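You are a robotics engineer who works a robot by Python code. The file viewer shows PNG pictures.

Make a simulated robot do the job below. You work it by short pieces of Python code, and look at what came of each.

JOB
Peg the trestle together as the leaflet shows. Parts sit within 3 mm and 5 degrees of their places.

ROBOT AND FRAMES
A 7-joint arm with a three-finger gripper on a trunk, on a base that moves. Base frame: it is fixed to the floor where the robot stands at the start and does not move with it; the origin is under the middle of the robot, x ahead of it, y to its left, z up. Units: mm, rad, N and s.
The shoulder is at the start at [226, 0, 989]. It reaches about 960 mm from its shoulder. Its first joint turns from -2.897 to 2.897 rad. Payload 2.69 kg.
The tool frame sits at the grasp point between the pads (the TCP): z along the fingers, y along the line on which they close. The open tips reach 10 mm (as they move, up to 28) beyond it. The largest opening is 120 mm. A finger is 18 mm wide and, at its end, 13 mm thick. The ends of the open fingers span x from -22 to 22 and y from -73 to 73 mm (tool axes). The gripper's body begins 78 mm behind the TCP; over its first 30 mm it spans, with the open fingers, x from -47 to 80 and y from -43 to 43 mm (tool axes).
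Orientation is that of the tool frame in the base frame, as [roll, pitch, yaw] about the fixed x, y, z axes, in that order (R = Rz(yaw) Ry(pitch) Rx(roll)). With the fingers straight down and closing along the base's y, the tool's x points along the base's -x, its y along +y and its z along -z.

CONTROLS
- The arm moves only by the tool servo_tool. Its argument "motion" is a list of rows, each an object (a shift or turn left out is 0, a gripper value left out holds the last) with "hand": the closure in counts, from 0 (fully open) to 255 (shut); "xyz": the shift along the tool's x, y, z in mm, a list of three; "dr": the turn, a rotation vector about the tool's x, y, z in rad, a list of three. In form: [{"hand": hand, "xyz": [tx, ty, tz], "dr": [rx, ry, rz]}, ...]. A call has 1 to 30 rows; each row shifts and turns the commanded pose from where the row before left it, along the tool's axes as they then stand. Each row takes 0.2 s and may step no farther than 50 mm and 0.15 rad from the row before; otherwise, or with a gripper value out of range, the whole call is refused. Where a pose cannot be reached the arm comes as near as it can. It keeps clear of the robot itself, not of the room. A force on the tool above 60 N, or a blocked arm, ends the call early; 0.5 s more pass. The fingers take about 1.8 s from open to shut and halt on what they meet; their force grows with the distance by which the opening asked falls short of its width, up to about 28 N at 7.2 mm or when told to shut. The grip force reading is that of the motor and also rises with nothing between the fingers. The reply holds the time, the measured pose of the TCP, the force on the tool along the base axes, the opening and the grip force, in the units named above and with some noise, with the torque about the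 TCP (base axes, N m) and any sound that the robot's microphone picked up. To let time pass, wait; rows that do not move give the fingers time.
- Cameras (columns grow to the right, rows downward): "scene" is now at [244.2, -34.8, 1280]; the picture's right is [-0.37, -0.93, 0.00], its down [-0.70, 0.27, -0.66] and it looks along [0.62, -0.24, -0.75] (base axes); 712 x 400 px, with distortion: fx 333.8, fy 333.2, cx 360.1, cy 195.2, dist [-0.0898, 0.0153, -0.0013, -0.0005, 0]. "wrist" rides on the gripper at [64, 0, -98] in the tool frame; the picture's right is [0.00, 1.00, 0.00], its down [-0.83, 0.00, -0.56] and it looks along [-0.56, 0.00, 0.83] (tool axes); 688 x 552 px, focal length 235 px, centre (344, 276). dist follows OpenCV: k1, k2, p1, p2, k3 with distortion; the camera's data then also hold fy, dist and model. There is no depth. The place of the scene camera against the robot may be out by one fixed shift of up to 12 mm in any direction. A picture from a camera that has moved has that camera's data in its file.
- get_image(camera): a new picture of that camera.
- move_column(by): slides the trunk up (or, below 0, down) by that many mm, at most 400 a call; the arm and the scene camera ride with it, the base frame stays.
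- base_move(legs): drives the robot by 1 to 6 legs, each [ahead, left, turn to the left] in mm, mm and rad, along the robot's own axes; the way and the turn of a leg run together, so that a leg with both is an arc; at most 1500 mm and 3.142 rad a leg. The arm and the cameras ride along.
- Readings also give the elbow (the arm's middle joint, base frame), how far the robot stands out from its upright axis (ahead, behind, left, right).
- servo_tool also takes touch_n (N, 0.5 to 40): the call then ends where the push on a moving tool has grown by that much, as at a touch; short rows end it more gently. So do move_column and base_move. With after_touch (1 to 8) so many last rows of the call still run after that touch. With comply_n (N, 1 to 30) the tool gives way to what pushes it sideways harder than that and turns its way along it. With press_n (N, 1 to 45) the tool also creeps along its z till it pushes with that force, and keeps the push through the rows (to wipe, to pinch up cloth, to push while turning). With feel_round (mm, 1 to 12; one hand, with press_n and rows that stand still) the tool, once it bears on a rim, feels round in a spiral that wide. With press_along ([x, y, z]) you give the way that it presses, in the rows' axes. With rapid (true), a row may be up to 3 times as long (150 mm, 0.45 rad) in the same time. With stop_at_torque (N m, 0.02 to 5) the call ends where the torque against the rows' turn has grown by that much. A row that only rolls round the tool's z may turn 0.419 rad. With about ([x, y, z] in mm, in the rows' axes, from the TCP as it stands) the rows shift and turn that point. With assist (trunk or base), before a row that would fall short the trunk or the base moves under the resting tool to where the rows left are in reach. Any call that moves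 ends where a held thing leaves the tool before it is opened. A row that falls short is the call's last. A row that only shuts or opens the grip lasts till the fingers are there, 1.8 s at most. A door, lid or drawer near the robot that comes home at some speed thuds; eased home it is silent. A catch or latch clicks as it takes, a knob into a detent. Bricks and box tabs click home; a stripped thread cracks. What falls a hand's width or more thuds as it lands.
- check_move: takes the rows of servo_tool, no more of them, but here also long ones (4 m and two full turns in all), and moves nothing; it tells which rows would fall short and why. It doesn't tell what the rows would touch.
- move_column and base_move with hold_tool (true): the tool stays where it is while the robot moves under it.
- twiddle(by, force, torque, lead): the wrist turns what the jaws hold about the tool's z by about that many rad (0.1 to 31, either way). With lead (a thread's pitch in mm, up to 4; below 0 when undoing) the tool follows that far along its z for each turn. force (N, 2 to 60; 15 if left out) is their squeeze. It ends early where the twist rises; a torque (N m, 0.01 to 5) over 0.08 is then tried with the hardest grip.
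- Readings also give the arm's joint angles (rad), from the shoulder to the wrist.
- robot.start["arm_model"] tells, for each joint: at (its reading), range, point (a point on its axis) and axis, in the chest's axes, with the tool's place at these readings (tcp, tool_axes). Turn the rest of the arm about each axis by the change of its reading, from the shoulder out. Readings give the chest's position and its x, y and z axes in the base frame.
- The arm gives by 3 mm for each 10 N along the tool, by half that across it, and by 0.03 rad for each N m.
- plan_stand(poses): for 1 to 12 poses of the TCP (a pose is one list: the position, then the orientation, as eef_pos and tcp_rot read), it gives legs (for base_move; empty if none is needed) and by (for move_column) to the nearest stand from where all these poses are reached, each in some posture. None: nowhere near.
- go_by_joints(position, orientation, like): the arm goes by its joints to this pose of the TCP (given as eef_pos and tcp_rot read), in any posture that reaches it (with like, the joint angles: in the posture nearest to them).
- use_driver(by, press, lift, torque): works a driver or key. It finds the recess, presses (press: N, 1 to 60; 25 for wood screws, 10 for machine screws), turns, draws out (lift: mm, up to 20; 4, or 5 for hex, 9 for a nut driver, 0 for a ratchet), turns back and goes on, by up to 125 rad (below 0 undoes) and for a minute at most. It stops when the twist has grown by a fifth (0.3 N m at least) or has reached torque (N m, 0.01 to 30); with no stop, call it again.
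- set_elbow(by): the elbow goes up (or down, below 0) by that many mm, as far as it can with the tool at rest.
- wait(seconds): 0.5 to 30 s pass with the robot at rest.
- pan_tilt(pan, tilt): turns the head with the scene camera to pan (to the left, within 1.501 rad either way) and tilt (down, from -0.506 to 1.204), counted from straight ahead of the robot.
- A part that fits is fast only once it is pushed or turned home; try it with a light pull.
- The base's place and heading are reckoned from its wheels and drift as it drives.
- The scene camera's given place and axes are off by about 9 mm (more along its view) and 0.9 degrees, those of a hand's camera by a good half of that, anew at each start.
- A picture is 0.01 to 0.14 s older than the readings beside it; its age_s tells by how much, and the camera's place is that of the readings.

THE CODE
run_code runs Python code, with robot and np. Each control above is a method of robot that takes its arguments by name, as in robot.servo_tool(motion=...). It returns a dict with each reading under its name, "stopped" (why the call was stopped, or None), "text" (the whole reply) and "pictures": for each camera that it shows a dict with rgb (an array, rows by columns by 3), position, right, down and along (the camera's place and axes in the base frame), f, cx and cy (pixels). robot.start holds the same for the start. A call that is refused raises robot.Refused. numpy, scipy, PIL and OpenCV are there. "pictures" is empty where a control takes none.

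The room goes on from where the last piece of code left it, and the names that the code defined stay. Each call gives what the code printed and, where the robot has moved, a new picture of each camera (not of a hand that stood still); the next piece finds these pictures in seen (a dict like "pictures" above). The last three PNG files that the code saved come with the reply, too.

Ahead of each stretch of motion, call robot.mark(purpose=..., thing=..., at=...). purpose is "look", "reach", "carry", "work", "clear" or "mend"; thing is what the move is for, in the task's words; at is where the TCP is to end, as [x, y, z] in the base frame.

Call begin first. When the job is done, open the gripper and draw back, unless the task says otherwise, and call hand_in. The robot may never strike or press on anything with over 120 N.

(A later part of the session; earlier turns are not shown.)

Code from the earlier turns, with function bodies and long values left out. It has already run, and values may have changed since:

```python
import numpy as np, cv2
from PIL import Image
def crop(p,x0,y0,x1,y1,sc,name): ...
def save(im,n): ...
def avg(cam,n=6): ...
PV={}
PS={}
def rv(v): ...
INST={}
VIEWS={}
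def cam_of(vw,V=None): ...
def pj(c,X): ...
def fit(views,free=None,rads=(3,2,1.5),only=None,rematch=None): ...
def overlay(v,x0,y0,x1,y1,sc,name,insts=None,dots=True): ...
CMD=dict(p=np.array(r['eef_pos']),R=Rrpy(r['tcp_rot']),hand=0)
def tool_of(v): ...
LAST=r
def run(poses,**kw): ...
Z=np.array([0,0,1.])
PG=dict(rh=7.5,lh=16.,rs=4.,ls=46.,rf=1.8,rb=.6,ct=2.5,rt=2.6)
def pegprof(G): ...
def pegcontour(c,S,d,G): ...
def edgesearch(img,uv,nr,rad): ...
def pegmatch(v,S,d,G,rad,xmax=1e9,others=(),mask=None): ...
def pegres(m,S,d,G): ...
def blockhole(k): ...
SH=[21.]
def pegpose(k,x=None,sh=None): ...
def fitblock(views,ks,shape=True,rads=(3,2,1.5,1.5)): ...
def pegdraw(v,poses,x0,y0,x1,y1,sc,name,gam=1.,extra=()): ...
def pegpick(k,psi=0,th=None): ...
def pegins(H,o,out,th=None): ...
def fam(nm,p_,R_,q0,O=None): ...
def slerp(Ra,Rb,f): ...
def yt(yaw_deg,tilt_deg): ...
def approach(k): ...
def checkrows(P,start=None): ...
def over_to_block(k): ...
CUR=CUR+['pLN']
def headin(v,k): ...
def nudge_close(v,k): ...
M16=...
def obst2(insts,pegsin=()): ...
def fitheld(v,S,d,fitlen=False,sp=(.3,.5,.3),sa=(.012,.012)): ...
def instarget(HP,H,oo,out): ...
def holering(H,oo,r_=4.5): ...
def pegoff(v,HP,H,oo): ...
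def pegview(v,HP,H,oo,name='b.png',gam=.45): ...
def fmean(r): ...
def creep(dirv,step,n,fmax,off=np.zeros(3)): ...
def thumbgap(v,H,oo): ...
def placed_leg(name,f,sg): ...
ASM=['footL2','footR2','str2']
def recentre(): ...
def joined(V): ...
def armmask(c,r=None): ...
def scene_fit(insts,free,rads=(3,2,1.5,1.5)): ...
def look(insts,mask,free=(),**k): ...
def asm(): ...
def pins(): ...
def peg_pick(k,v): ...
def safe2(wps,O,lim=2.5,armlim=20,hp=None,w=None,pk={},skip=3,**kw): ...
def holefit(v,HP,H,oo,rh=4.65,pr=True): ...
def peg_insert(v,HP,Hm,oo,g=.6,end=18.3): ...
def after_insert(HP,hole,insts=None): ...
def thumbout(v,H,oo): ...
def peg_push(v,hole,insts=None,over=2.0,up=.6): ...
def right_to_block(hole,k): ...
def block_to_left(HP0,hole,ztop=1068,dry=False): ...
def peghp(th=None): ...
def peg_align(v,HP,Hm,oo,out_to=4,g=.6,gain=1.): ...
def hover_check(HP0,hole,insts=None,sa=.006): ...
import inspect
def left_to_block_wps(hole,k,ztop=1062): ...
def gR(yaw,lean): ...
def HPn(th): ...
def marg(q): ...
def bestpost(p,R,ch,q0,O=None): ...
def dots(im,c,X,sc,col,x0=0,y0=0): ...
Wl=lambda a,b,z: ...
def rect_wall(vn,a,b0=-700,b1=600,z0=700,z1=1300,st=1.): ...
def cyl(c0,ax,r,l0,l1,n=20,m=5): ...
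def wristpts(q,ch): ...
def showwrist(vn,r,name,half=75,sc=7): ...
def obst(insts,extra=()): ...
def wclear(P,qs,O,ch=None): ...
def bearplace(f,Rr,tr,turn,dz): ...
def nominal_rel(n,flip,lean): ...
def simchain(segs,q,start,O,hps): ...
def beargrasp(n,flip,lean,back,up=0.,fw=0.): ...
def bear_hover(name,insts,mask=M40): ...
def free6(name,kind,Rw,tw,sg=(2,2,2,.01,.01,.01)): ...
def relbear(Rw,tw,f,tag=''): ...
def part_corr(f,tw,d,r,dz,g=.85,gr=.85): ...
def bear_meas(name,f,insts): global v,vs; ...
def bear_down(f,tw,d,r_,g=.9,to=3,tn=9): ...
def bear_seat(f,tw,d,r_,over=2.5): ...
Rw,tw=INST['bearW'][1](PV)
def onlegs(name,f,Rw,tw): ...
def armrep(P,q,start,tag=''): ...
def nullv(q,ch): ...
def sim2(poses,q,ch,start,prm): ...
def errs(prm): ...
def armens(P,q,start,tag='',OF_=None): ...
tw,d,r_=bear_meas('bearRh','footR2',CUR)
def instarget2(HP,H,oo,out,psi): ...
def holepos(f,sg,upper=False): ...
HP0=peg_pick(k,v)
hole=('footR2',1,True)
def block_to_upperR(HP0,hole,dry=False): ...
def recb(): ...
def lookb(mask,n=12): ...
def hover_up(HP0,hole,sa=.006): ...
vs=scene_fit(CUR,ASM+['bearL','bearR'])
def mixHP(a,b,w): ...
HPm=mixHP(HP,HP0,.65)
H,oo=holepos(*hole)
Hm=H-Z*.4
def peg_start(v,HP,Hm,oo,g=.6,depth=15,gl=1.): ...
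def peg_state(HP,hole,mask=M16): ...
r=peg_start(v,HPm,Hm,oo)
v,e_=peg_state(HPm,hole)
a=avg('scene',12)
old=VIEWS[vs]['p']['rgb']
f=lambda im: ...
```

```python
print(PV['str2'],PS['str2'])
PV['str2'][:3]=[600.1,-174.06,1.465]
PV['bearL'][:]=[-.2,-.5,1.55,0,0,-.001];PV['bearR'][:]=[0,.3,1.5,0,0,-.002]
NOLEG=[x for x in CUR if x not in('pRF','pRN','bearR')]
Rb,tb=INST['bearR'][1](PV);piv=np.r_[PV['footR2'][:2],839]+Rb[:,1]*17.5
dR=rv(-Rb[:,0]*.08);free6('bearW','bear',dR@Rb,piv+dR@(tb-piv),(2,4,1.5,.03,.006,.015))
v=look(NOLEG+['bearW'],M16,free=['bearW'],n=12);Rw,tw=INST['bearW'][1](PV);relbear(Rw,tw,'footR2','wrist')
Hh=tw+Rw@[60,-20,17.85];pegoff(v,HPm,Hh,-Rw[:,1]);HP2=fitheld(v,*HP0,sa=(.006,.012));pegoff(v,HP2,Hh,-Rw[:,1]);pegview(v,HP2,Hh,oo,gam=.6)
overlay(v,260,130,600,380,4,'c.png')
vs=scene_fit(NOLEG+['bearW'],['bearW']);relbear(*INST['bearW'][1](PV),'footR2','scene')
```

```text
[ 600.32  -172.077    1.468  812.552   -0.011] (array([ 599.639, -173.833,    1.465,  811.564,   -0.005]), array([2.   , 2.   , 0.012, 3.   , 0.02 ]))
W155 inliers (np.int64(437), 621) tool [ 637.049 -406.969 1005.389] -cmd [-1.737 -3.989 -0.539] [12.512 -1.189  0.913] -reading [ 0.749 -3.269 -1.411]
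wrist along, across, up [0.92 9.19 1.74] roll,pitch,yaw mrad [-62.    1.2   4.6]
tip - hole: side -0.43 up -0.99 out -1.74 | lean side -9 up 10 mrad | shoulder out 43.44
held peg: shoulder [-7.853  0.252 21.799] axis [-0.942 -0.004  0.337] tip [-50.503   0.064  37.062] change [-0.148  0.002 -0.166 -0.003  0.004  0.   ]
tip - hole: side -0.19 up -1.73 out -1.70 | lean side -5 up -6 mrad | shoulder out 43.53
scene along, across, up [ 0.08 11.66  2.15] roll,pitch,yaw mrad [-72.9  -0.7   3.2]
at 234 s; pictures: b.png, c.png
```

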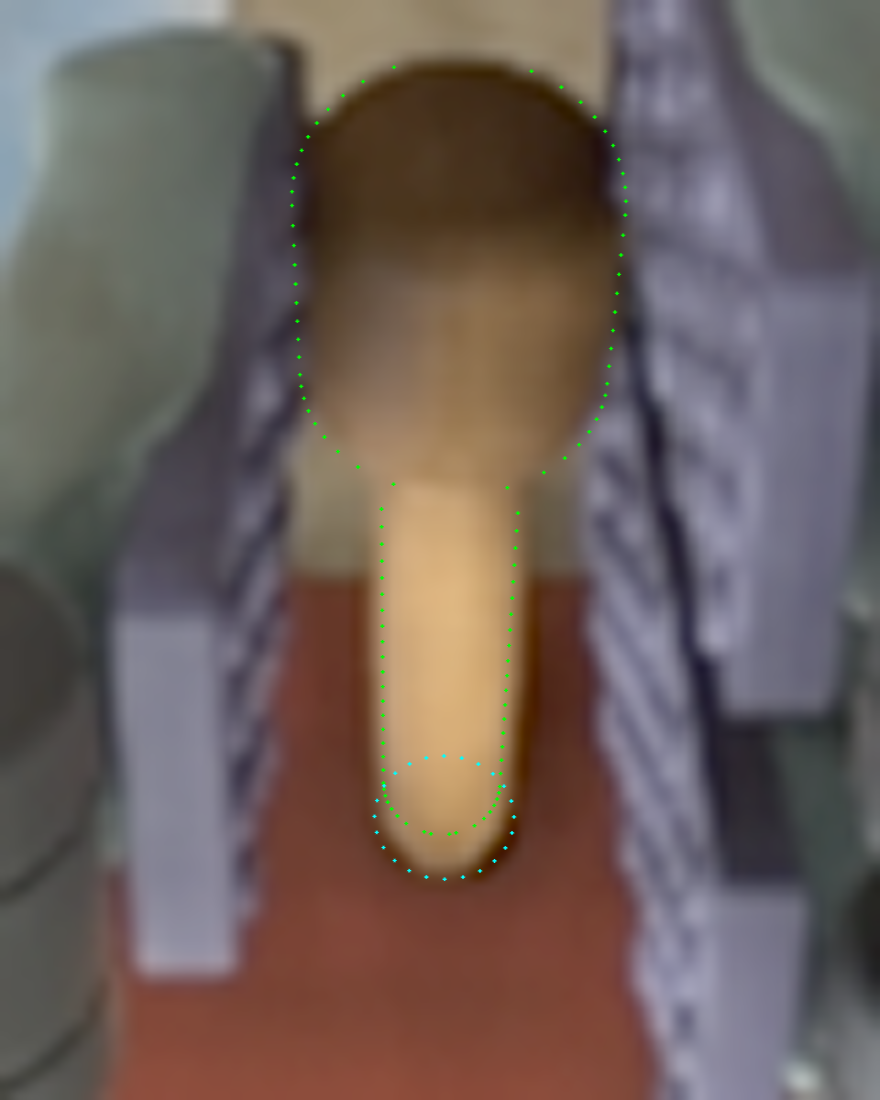

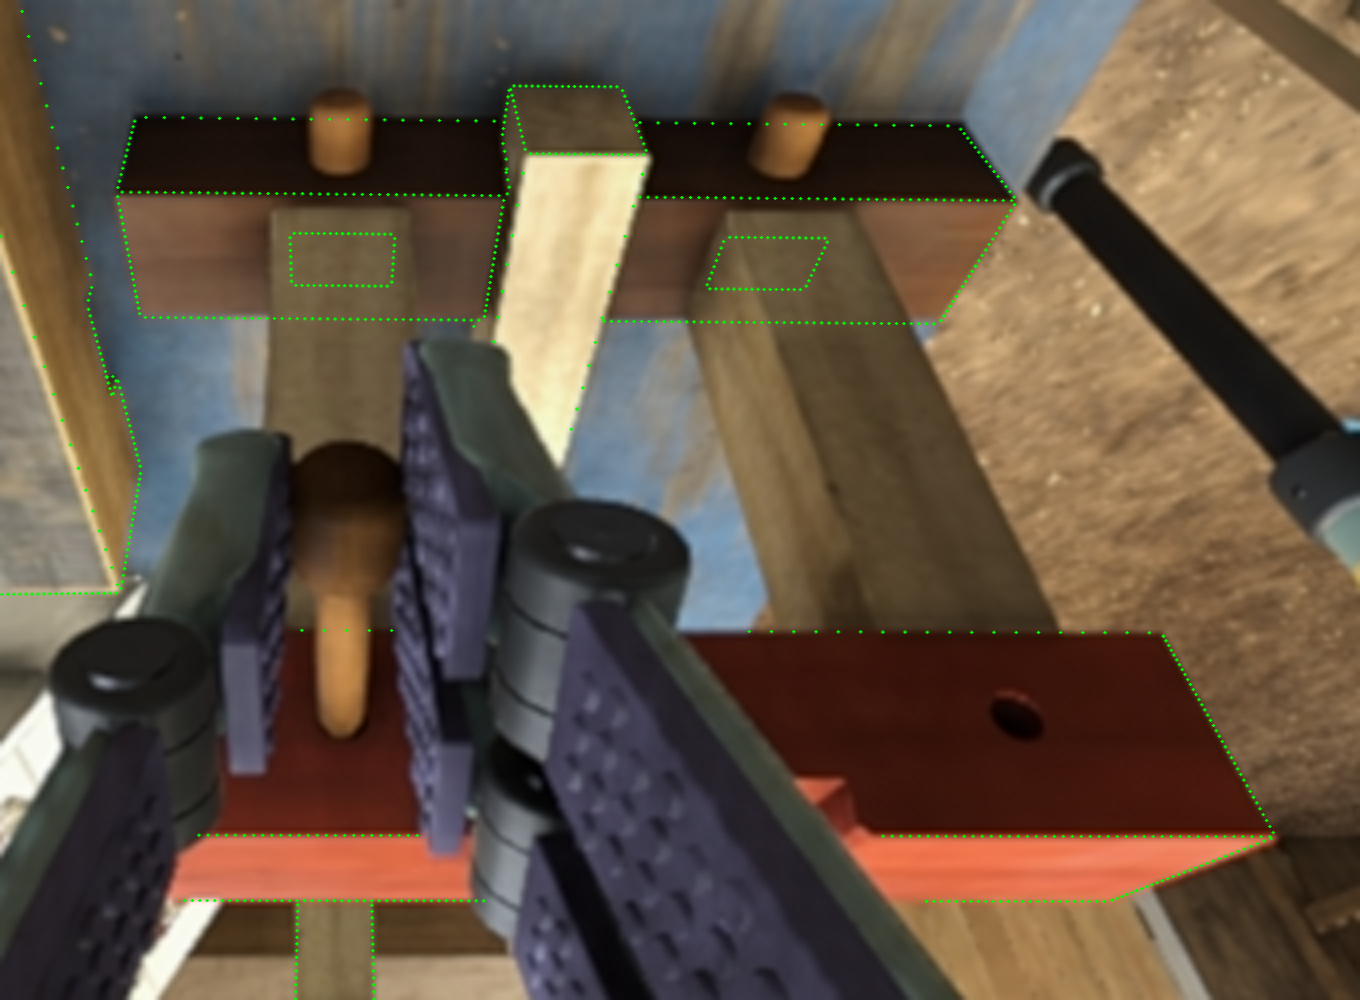

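```python
ims=[]
for vn,hl in(('W134',('footR2',1,False)),('W134',('footR2',-1,False)),('W145',('footL2',-1,False)),('S148',('footL2',-1,False)),('S148',('footR2',-1,False)),('S148',('footR2',1,False))):
    H_,o_=holepos(*hl);c=cam_of(VIEWS[vn]);uv=pj(c,(H_-o_*44)[None])[0].astype(int)
    pegdraw(vn,[(H_,-o_)],uv[0]-16,uv[1]-14,uv[0]+16,uv[1]+14,16,'t.png',gam=.6,extra=[holering(H_-o_*40,o_)]);ims.append(np.array(Image.open('t.png')))
save(np.vstack([np.hstack(ims[:3]),np.hstack(ims[3:])]),'a.png');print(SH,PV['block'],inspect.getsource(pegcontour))
```

```text
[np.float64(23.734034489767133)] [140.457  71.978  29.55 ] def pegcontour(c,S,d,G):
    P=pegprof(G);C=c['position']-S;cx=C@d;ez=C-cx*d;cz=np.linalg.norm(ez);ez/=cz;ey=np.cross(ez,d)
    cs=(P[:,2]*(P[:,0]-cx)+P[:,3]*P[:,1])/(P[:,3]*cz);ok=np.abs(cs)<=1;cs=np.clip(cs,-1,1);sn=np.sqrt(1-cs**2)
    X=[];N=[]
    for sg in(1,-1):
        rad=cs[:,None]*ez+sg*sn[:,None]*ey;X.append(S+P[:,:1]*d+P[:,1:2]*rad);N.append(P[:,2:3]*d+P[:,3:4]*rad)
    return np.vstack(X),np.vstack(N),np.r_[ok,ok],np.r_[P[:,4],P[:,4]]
at 234 s; pictures: t.png, a.png
```

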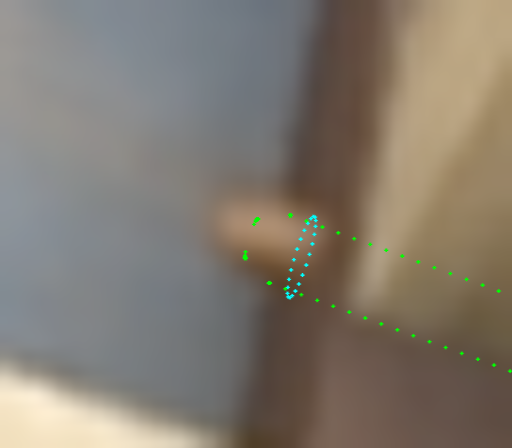

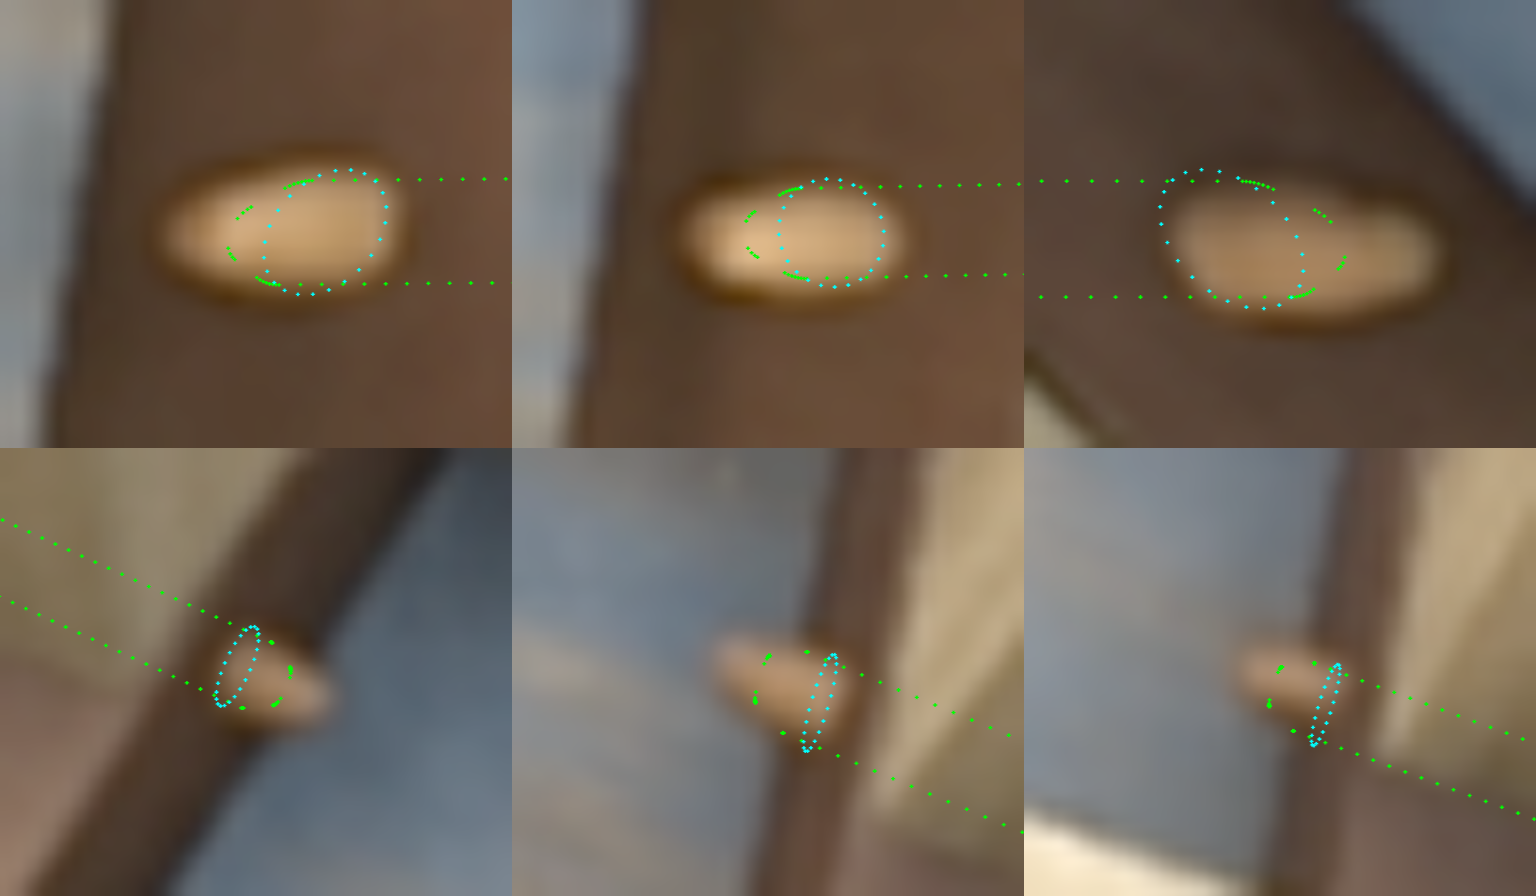

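```python
PG_old=dict(PG);PG.update(ls=50.3,ct=8.,rt=2.1,rs=3.9)
ims=[]
for vn,hl in(('W134',('footR2',1,False)),('W134',('footR2',-1,False)),('W145',('footL2',-1,False)),('S148',('footL2',-1,False)),('S148',('footR2',-1,False)),('S148',('footR2',1,False))):
    H_,o_=holepos(*hl);H_=H_-Z*.4;c=cam_of(VIEWS[vn]);uv=pj(c,(H_-o_*44)[None])[0].astype(int)
    pegdraw(vn,[(H_,-o_)],uv[0]-16,uv[1]-14,uv[0]+16,uv[1]+14,16,'t.png',gam=1.,extra=[holering(H_-o_*40,o_)]);ims.append(np.array(Image.open('t.png')))
save(np.vstack([np.hstack(ims[:3]),np.hstack(ims[3:])]),'a.png')
ims=[]
for vn in('W151','W153','W120'):
    HPx=HP0 if vn!='W120' else (np.array([-7.353,0.25,22.486]),np.array([-0.889,-0.008,0.458]))
    HPf=fitheld(vn,*HPx,sa=(.012,.012));t,R=tool_of(vn);pegdraw(vn,[(t+R@HPf[0],R@HPf[1])],325,235,370,325,11,'t.png',gam=1.);ims.append(np.array(Image.open('t.png')))
save(np.hstack(ims),'b.png');import os;os.remove('t.png')
```

```text
held peg: shoulder [-7.938  0.176 21.937] axis [-0.94  -0.007  0.342] tip [-55.202  -0.169  39.145] change [-0.233 -0.074 -0.027  0.002  0.001 -0.   ]
held peg: shoulder [-7.964  0.187 21.903] axis [-0.94  -0.006  0.341] tip [-55.24   -0.134  39.08 ] change [-0.26  -0.063 -0.061  0.002  0.002 -0.   ]
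held peg: shoulder [-7.715  0.181 22.36 ] axis [-0.887 -0.002  0.462] tip [-52.325   0.077  45.598] change [-0.362 -0.069 -0.126  0.005  0.006 -0.   ]
at 234 s; pictures: a.png, b.png
```

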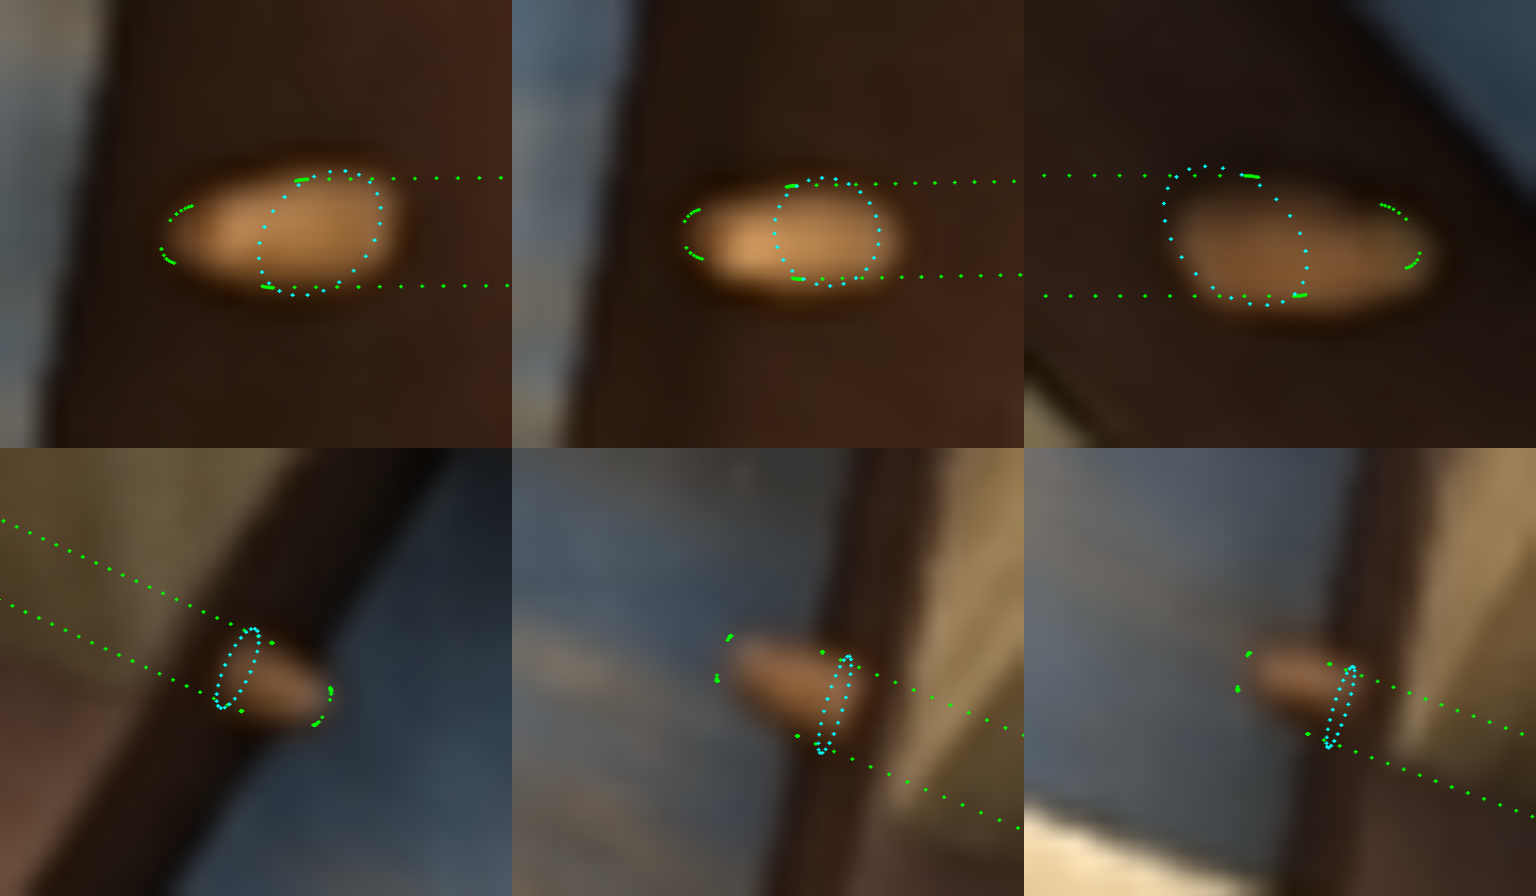

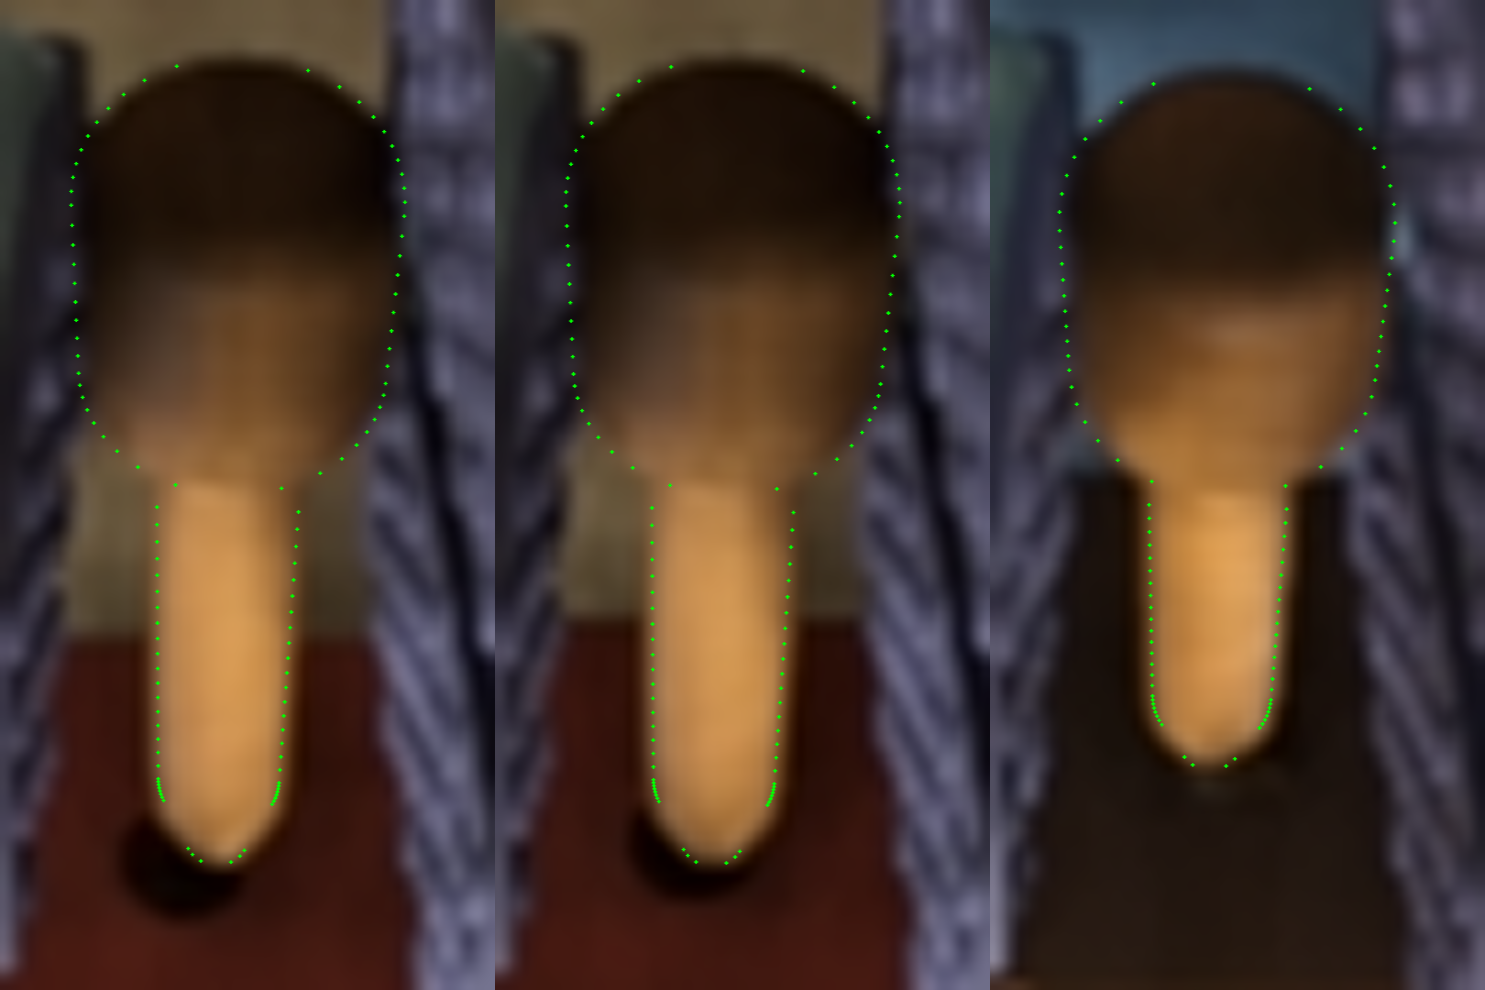

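```python
robot.mark(purpose='mend',thing='peg',at=(CMD['p']+oo*12).round().tolist())
r=run([(CMD['p']+oo*s_,CMD['R']) for s_ in(2,4.5,7,9,10.5,11.7,12.5,13)])
HP=fitheld('W153',*HP0,sa=(.006,.012));PV['str2'][3:]=[811.56,-.005]
def peg_state(HP,hole,mask=M16,pic=True):
    v=lookb(mask);H,oo=holepos(*hole);t,R=tool_of(v);Hm=holefit(v,HP,H-Z*.4,oo);S=t+R@HP[0];d=R@HP[1];u=np.cross(oo,Z)
    s_=((S-H)@oo)/(-d@oo);m=S+d*s_-(H-Z*.4);b=PV['bearR' if hole[0]=='footR2' else 'bearL']
    print('axis at mouth: side %.2f up %.2f | depth %.2f | lean side %.0f up %.0f | bearer'%(m@u,m[2],PG['ls']-s_,1000*d@u,1000*d[2]),b);asm()
    if pic: pegview(v,HP,H-Z*.4,oo,gam=.7)
    return v,m,PG['ls']-s_,d
v,m,dep,d=peg_state(HP,hole)
```

```text
t 235.6 pos [634.3, -415.9, 1004.9] dpos [-3.1  0.  -1. ] drot(mrad) [ 7.4 -0.4 -0.9] F [-1.1, -0.9, -0.1] T [0.03, 0.01, 0.02] grip 15.7 28.0
    q [-0.323, 1.953, 1.377, 1.763, 1.218, 2.004, 0.192] elbow [570.6, -141.4, 1177.7] chest z 1035.4
    >> ["joints allow a turn about the tool's z of: [2.793, -3.142]"]
held peg: shoulder [-7.97   0.187 21.911] axis [-0.94  -0.006  0.341] tip [-55.26   -0.134  39.048] change [-0.266 -0.063 -0.054  0.001  0.002 -0.   ]
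W157 inliers (np.int64(607), 777) tool [ 635.523 -415.608 1004.984] -cmd [-1.842  0.294 -0.943] [ 5.336  1.024 -0.763] -reading [1.223 0.292 0.084]
hole rim hidden
axis at mouth: side -0.96 up -1.02 | depth 7.67 | lean side -3 up -17 | bearer [ 0.292  0.284  1.575  0.002  0.    -0.001]
frame: ('footL2', [617.05, -14.133, -0.108]) ('footR2', [582.887, -332.342, -0.108]) ('str2', [600.06, -173.239, 1.464])
at 236 s; pictures: scene, wrist, b.png
```

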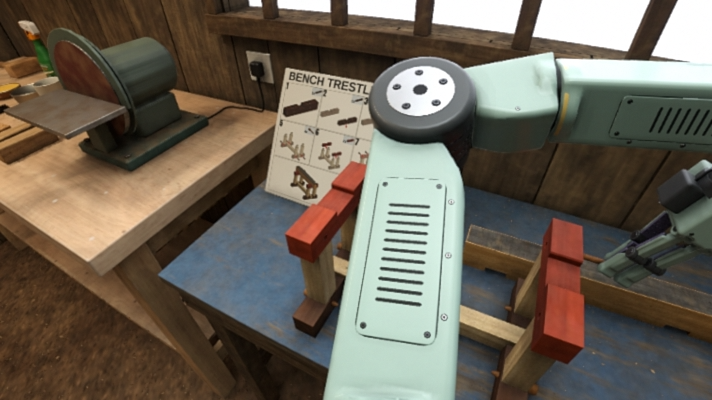

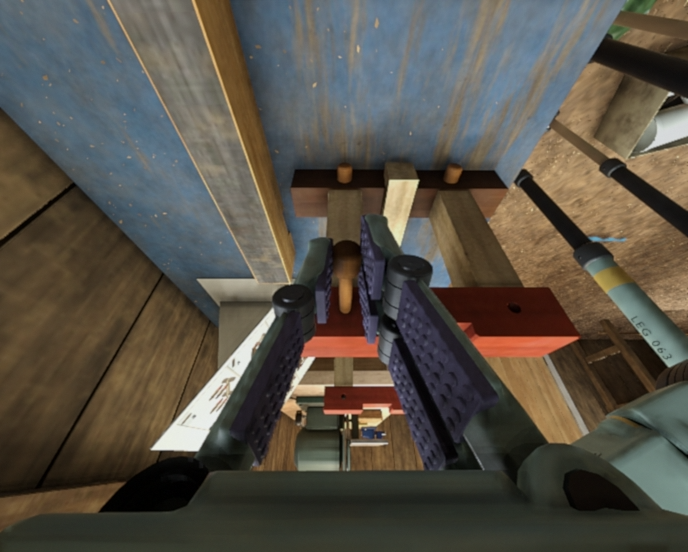

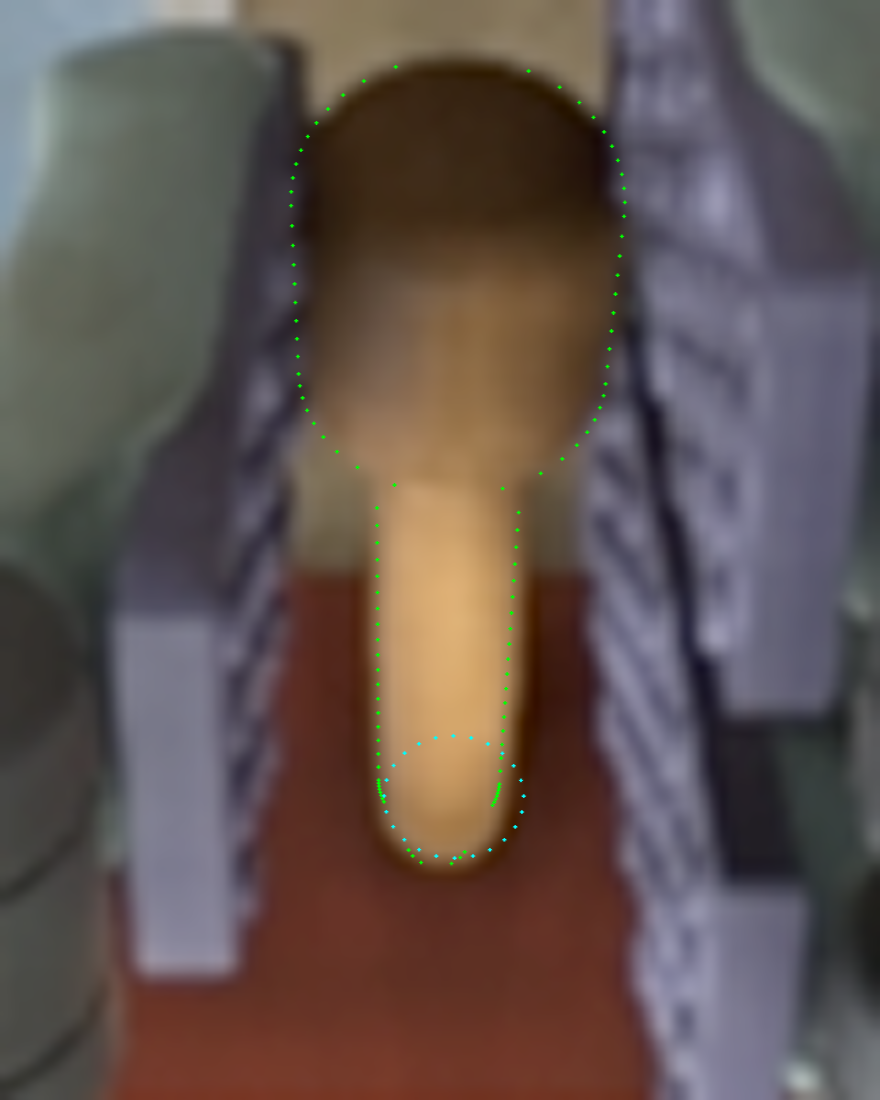

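```python
for vn in('W151','W153',v):
    recb();fit([vn],free=['v_'+vn,'bearR']+ASM,rads=(1.5,));H2,o2=holepos('footR2',-1,True);Hf=holefit(vn,None,H2,o2);H1,o1=holepos(*hole);holefit(vn,HP,H1,o1);pegoff(vn,HP,H1,o1)
pegdraw(v,[],490,285,540,330,20,'a.png',gam=.6,extra=[holering(H2,o2)])
```

```text
hole rim vs model: side 0.23 up -0.14 (48 pts, contrast 23.4)
hole rim vs model: side 0.48 up -0.60 (25 pts, contrast 21.8)
tip - hole: side 2.34 up -0.82 out 1.78 | lean side 7 up 4 mrad | shoulder out 52.07
hole rim vs model: side 0.37 up -0.04 (48 pts, contrast 18.9)
hole rim vs model: side 0.48 up -0.58 (18 pts, contrast 23.2)
tip - hole: side 1.42 up -1.14 out -1.40 | lean side 6 up -8 mrad | shoulder out 48.89
hole rim vs model: side 0.24 up -0.67 (48 pts, contrast 16.0)
hole rim hidden
tip - hole: side -0.68 up -1.63 out -7.88 | lean side -4 up -17 mrad | shoulder out 42.42
at 236 s; pictures: a.png
```

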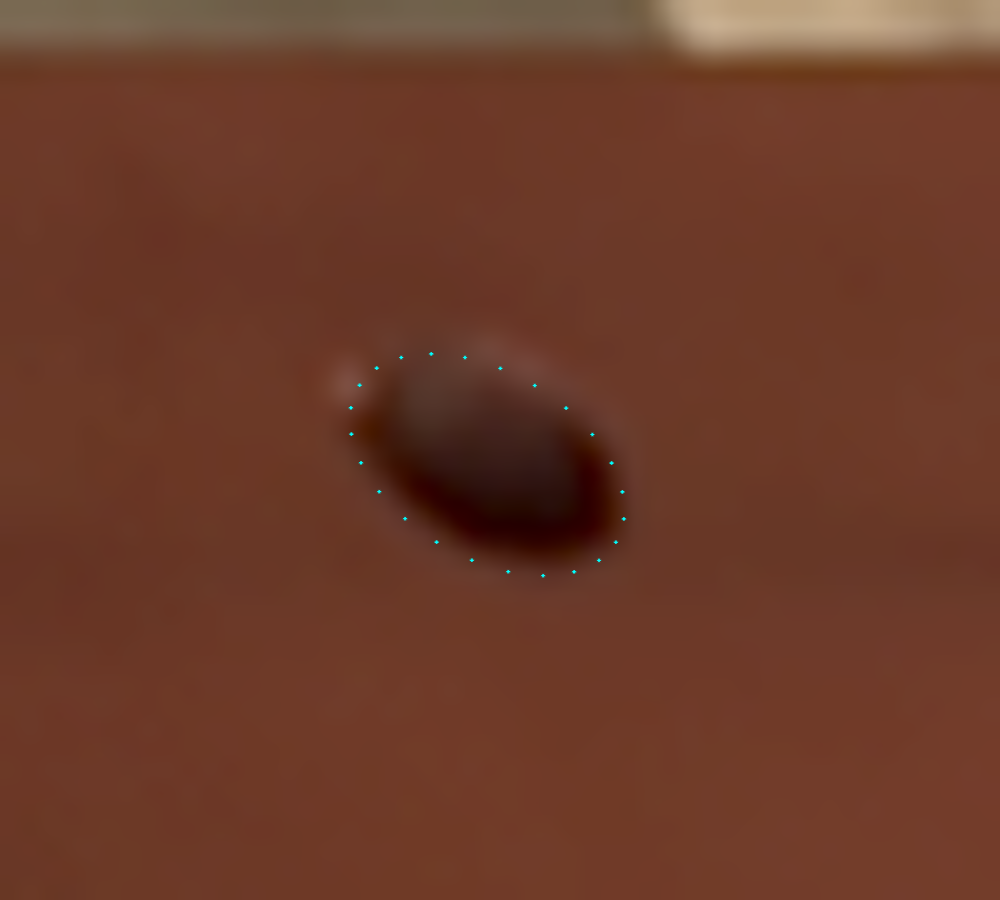

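```python
def peg_fix(v,HP,hole,side,up,lean_g,adv=0.,n=4,step=2.5):
    H,oo=holepos(*hole);t,R=tool_of(v);d=R@HP[1];S=t+R@HP[0];M=S+d*(((S-H)@oo)/(-d@oo));u=np.cross(oo,Z)
    dR=rv(lean_g*np.cross(d,-oo));p1=CMD['p']+((M-t)-dR@(M-t))+u*side+Z*up;R1=dR@CMD['R']
    ss=[0,0] if adv==0 else [0]+list(np.linspace(0,adv,int(np.ceil(adv/step))+1)[1:])
    return run([(p1-oo*s_,R1) for s_ in ss],touch_n=4.5)
robot.mark(purpose='work',thing='peg',at=(CMD['p']-oo*24).round().tolist())
peg_fix(v,HP,hole,.7,1.3,1.,adv=1.)
v,m,dep,d=peg_state(HP,hole)
```

```text
t 236.5 pos [634.0, -415.6, 1006.7] dpos [-2.9 -0.4  0.4] drot(mrad) [ 4.4 -2.   1.8] F [0.6, 0.6, -0.3] T [-0.05, 0.0, -0.01] grip 15.7 27.8
    q [-0.318, 1.96, 1.382, 1.759, 1.216, 2.012, 0.187] elbow [569.2, -143.6, 1177.7] chest z 1035.3
    >> ["joints allow a turn about the tool's z of: [2.793, -3.142]"]
W158 inliers (np.int64(637), 791) tool [ 635.92  -415.079 1005.189] -cmd [-1.025  0.082 -1.074] [5.627 0.841 2.322] -reading [ 1.92   0.521 -1.511]
hole rim hidden
axis at mouth: side -0.10 up -0.22 | depth 7.47 | lean side -3 up 0 | bearer [ 0.64   0.56   1.799 -0.004 -0.     0.006]
frame: ('footL2', [617.198, -13.791, -0.105]) ('footR2', [583.262, -332.107, -0.108]) ('str2', [600.322, -172.951, 1.465])
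at 237 s; pictures: scene, wrist, b.png
```

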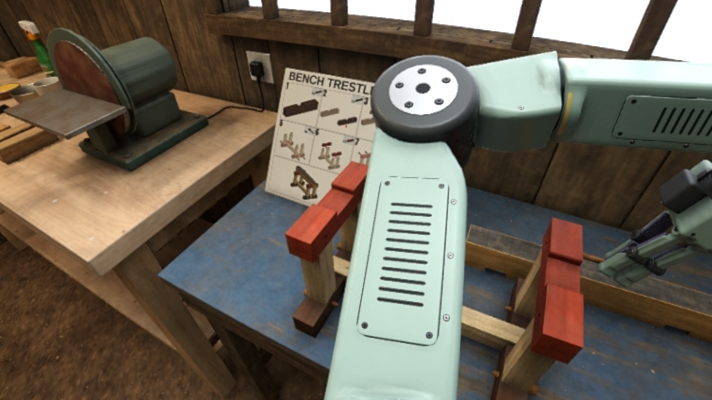

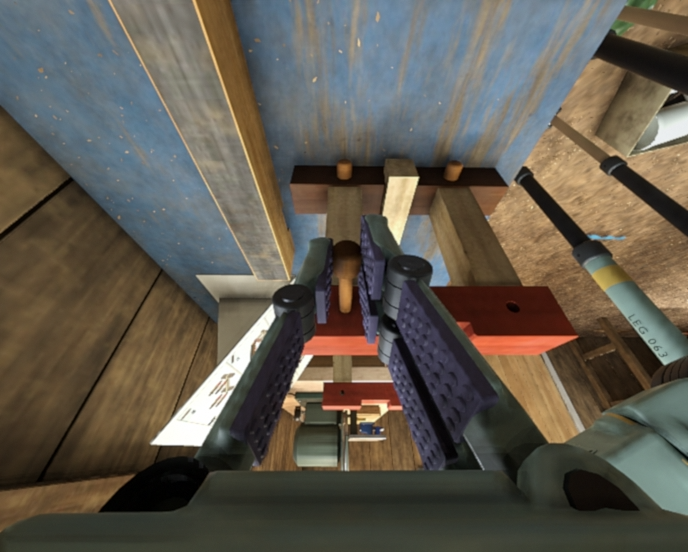

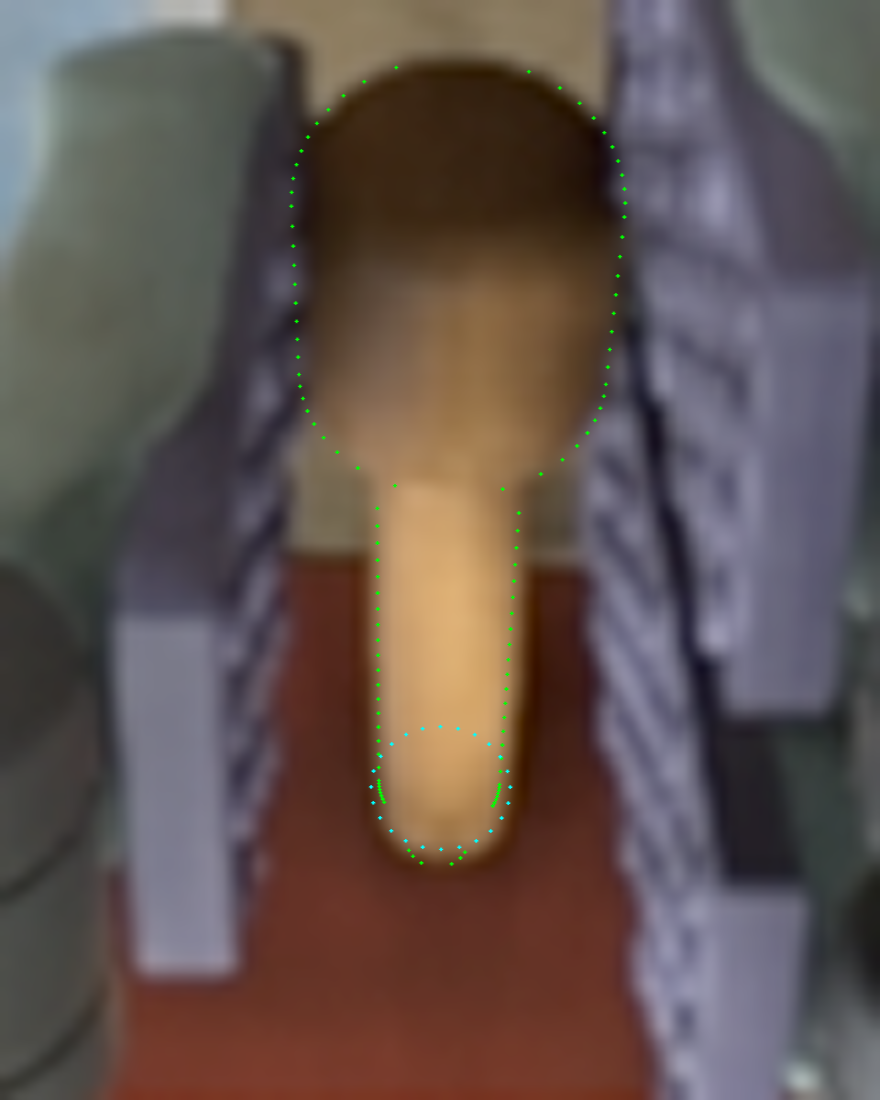

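```python
peg_fix(v,HP,hole,.2,.7,0.,adv=6.,step=2.)
v,m,dep,d=peg_state(HP,hole)
```

```text
t 237.8 pos [633.9, -409.9, 1007.2] dpos [-3.5 -0.7  0.2] drot(mrad) [ 4.4 -2.  -0.2] F [0.8, 0.0, 0.0] T [-0.04, 0.01, -0.05] grip 15.7 28.6
    q [-0.335, 1.96, 1.375, 1.775, 1.215, 2.011, 0.188] elbow [571.0, -135.9, 1177.5] chest z 1035.3
    >> ["joints allow a turn about the tool's z of: [2.793, -3.142]"]
W159 inliers (np.int64(570), 801) tool [ 634.83  -409.372 1004.722] -cmd [-2.529 -0.199 -2.24 ] [8.756 0.004 1.74 ] -reading [ 0.93   0.528 -2.478]
hole rim hidden
axis at mouth: side 1.72 up -0.78 | depth 11.66 | lean side -8 up 4 | bearer [ 0.638  1.345  1.94  -0.007 -0.002  0.011]
frame: ('footL2', [617.358, -13.264, -0.105]) ('footR2', [583.413, -331.751, -0.109]) ('str2', [600.49, -172.489, 1.465])
at 238 s; pictures: scene, wrist, b.png
```

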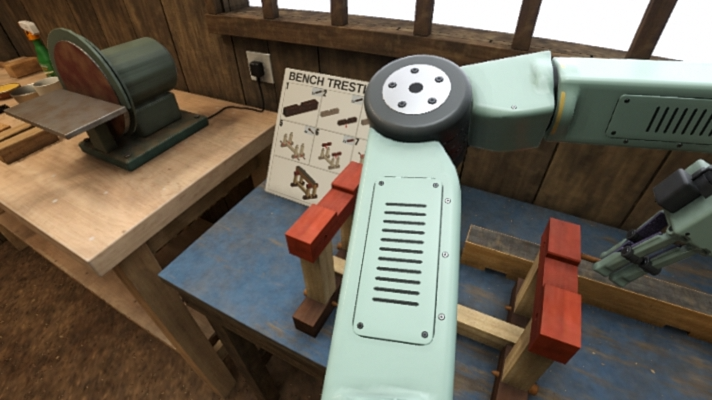

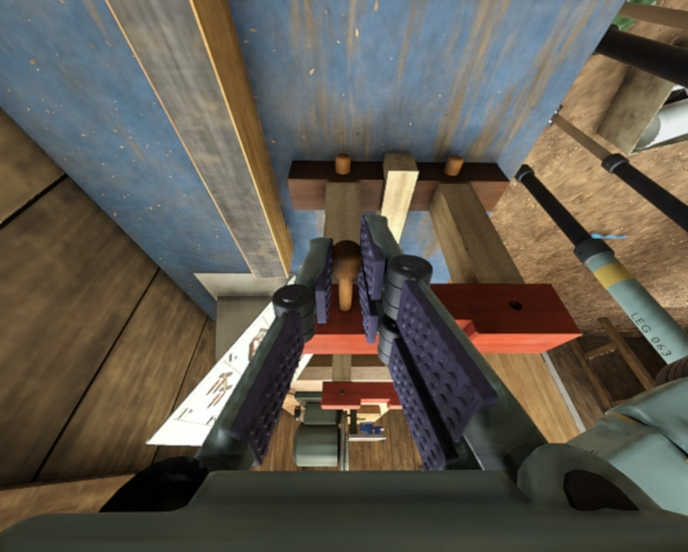

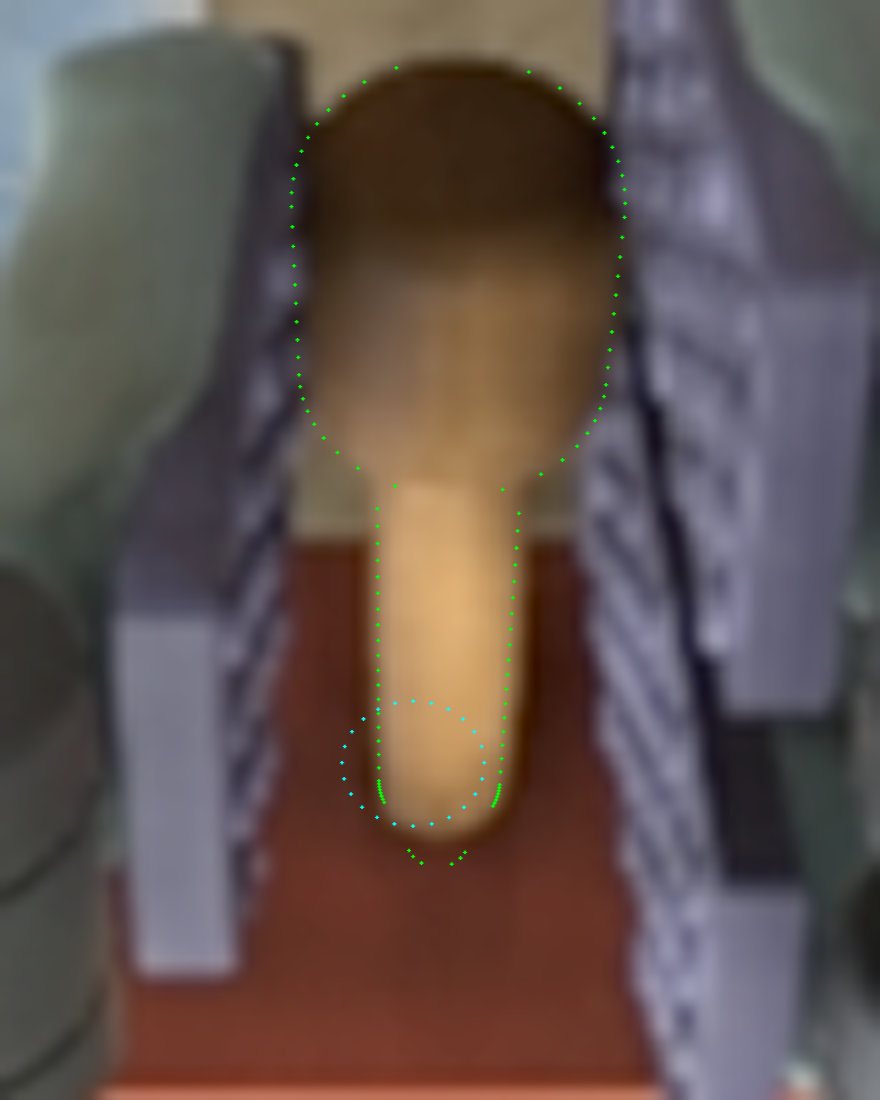

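```python
def leanleg(name,f,b,sg):
    def fn(V,vw=None):
        x,y,a=V[f];u=np.array([np.cos(a),np.sin(a),0]);B=np.array([x,y,V['zt'][0]+V['foot'][2]+.6])+sg*60*u
        Rb,tb=INST[b][1](V);T=tb+Rb[:,0]*sg*60;z=(T-B)/np.linalg.norm(T-B);y_=u-z*(u@z);y_/=np.linalg.norm(y_)
        return np.array([z,y_,np.cross(z,y_)]).T,(T+B)/2
    INST[name]=('leg',fn)
for nm,f,b,sg in(('pLF','footL2','bearL',1),('pLN','footL2','bearL',-1),('pRF','footR2','bearR',1),('pRN','footR2','bearR',-1)): leanleg(nm,f,b,sg)
def recb(loose=None):
    for b in('bearL','bearR'): PS[b][0][:]=PV[b];PS[b][1][:]=[2.5,3.,.8,.025,.005,.02] if b==loose else [.6,.6,.25,.004,.002,.005]
def lookb(mask,n=12,loose=None):
    recb(loose);return look(CUR,mask,free=ASM+['bearL','bearR'],n=n)
def peg_state(HP,hole,mask=M16,pic=True,hoff=(.3,-.4)):
    bn='bearR' if hole[0]=='footR2' else 'bearL'
    v=lookb(mask,loose=bn);H,oo=holepos(*hole);u=np.cross(oo,Z);H=H+u*hoff[0]+Z*hoff[1];t,R=tool_of(v);S=t+R@HP[0];d=R@HP[1]
    s_=((S-H)@oo)/(-d@oo);m=S+d*s_-H;b=PV[bn]
    print('axis at mouth: side %.2f up %.2f | depth %.2f | lean side %.0f up %.0f | bearer'%(m@u,m[2],PG['ls']-s_,1000*d@u,1000*d[2]),b);asm()
    if pic: pegview(v,HP,H,oo,gam=.7)
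    return v,m,PG['ls']-s_,d
PV['footL2'][:]=[617.0,-15.1,-0.11];PV['footR2'][:]=[583.2,-333.0,-0.108];PV['str2'][:3]=[600.1,-174.06,1.465];PV['bearL'][:]=[-.2,-.5,1.55,0,0,-.001];PV['bearR'][:]=[-.5,2.5,1.9,-.015,0,.01]
recb('bearR');vs=scene_fit(CUR,ASM+['bearL','bearR']);asm();print(PV['bearR'])
v,m,dep,d=peg_state(HP,hole);overlay(v,260,130,600,380,4,'c.png');print('mean force',fmean(LAST))
```

```text
frame: ('footL2', [617.092, -14.884, -0.108]) ('footR2', [583.159, -333.116, -0.105]) ('str2', [600.124, -174.002, 1.465])
[-1.167  2.583  1.895 -0.018 -0.004  0.002]
W161 inliers (np.int64(632), 778) tool [ 634.211 -409.54  1005.671] -cmd [-3.148 -0.368 -1.291] [ 5.333 -0.58   0.787] -reading [ 0.311  0.36  -1.529]
axis at mouth: side -0.64 up -0.42 | depth 10.59 | lean side -3 up 0 | bearer [-1.462  3.146  2.081 -0.01  -0.005  0.003]
frame: ('footL2', [617.124, -14.255, -0.108]) ('footR2', [583.028, -332.463, -0.107]) ('str2', [600.189, -173.332, 1.465])
mean force [0.8 0.  0. ]
at 238 s; pictures: b.png, c.png
```

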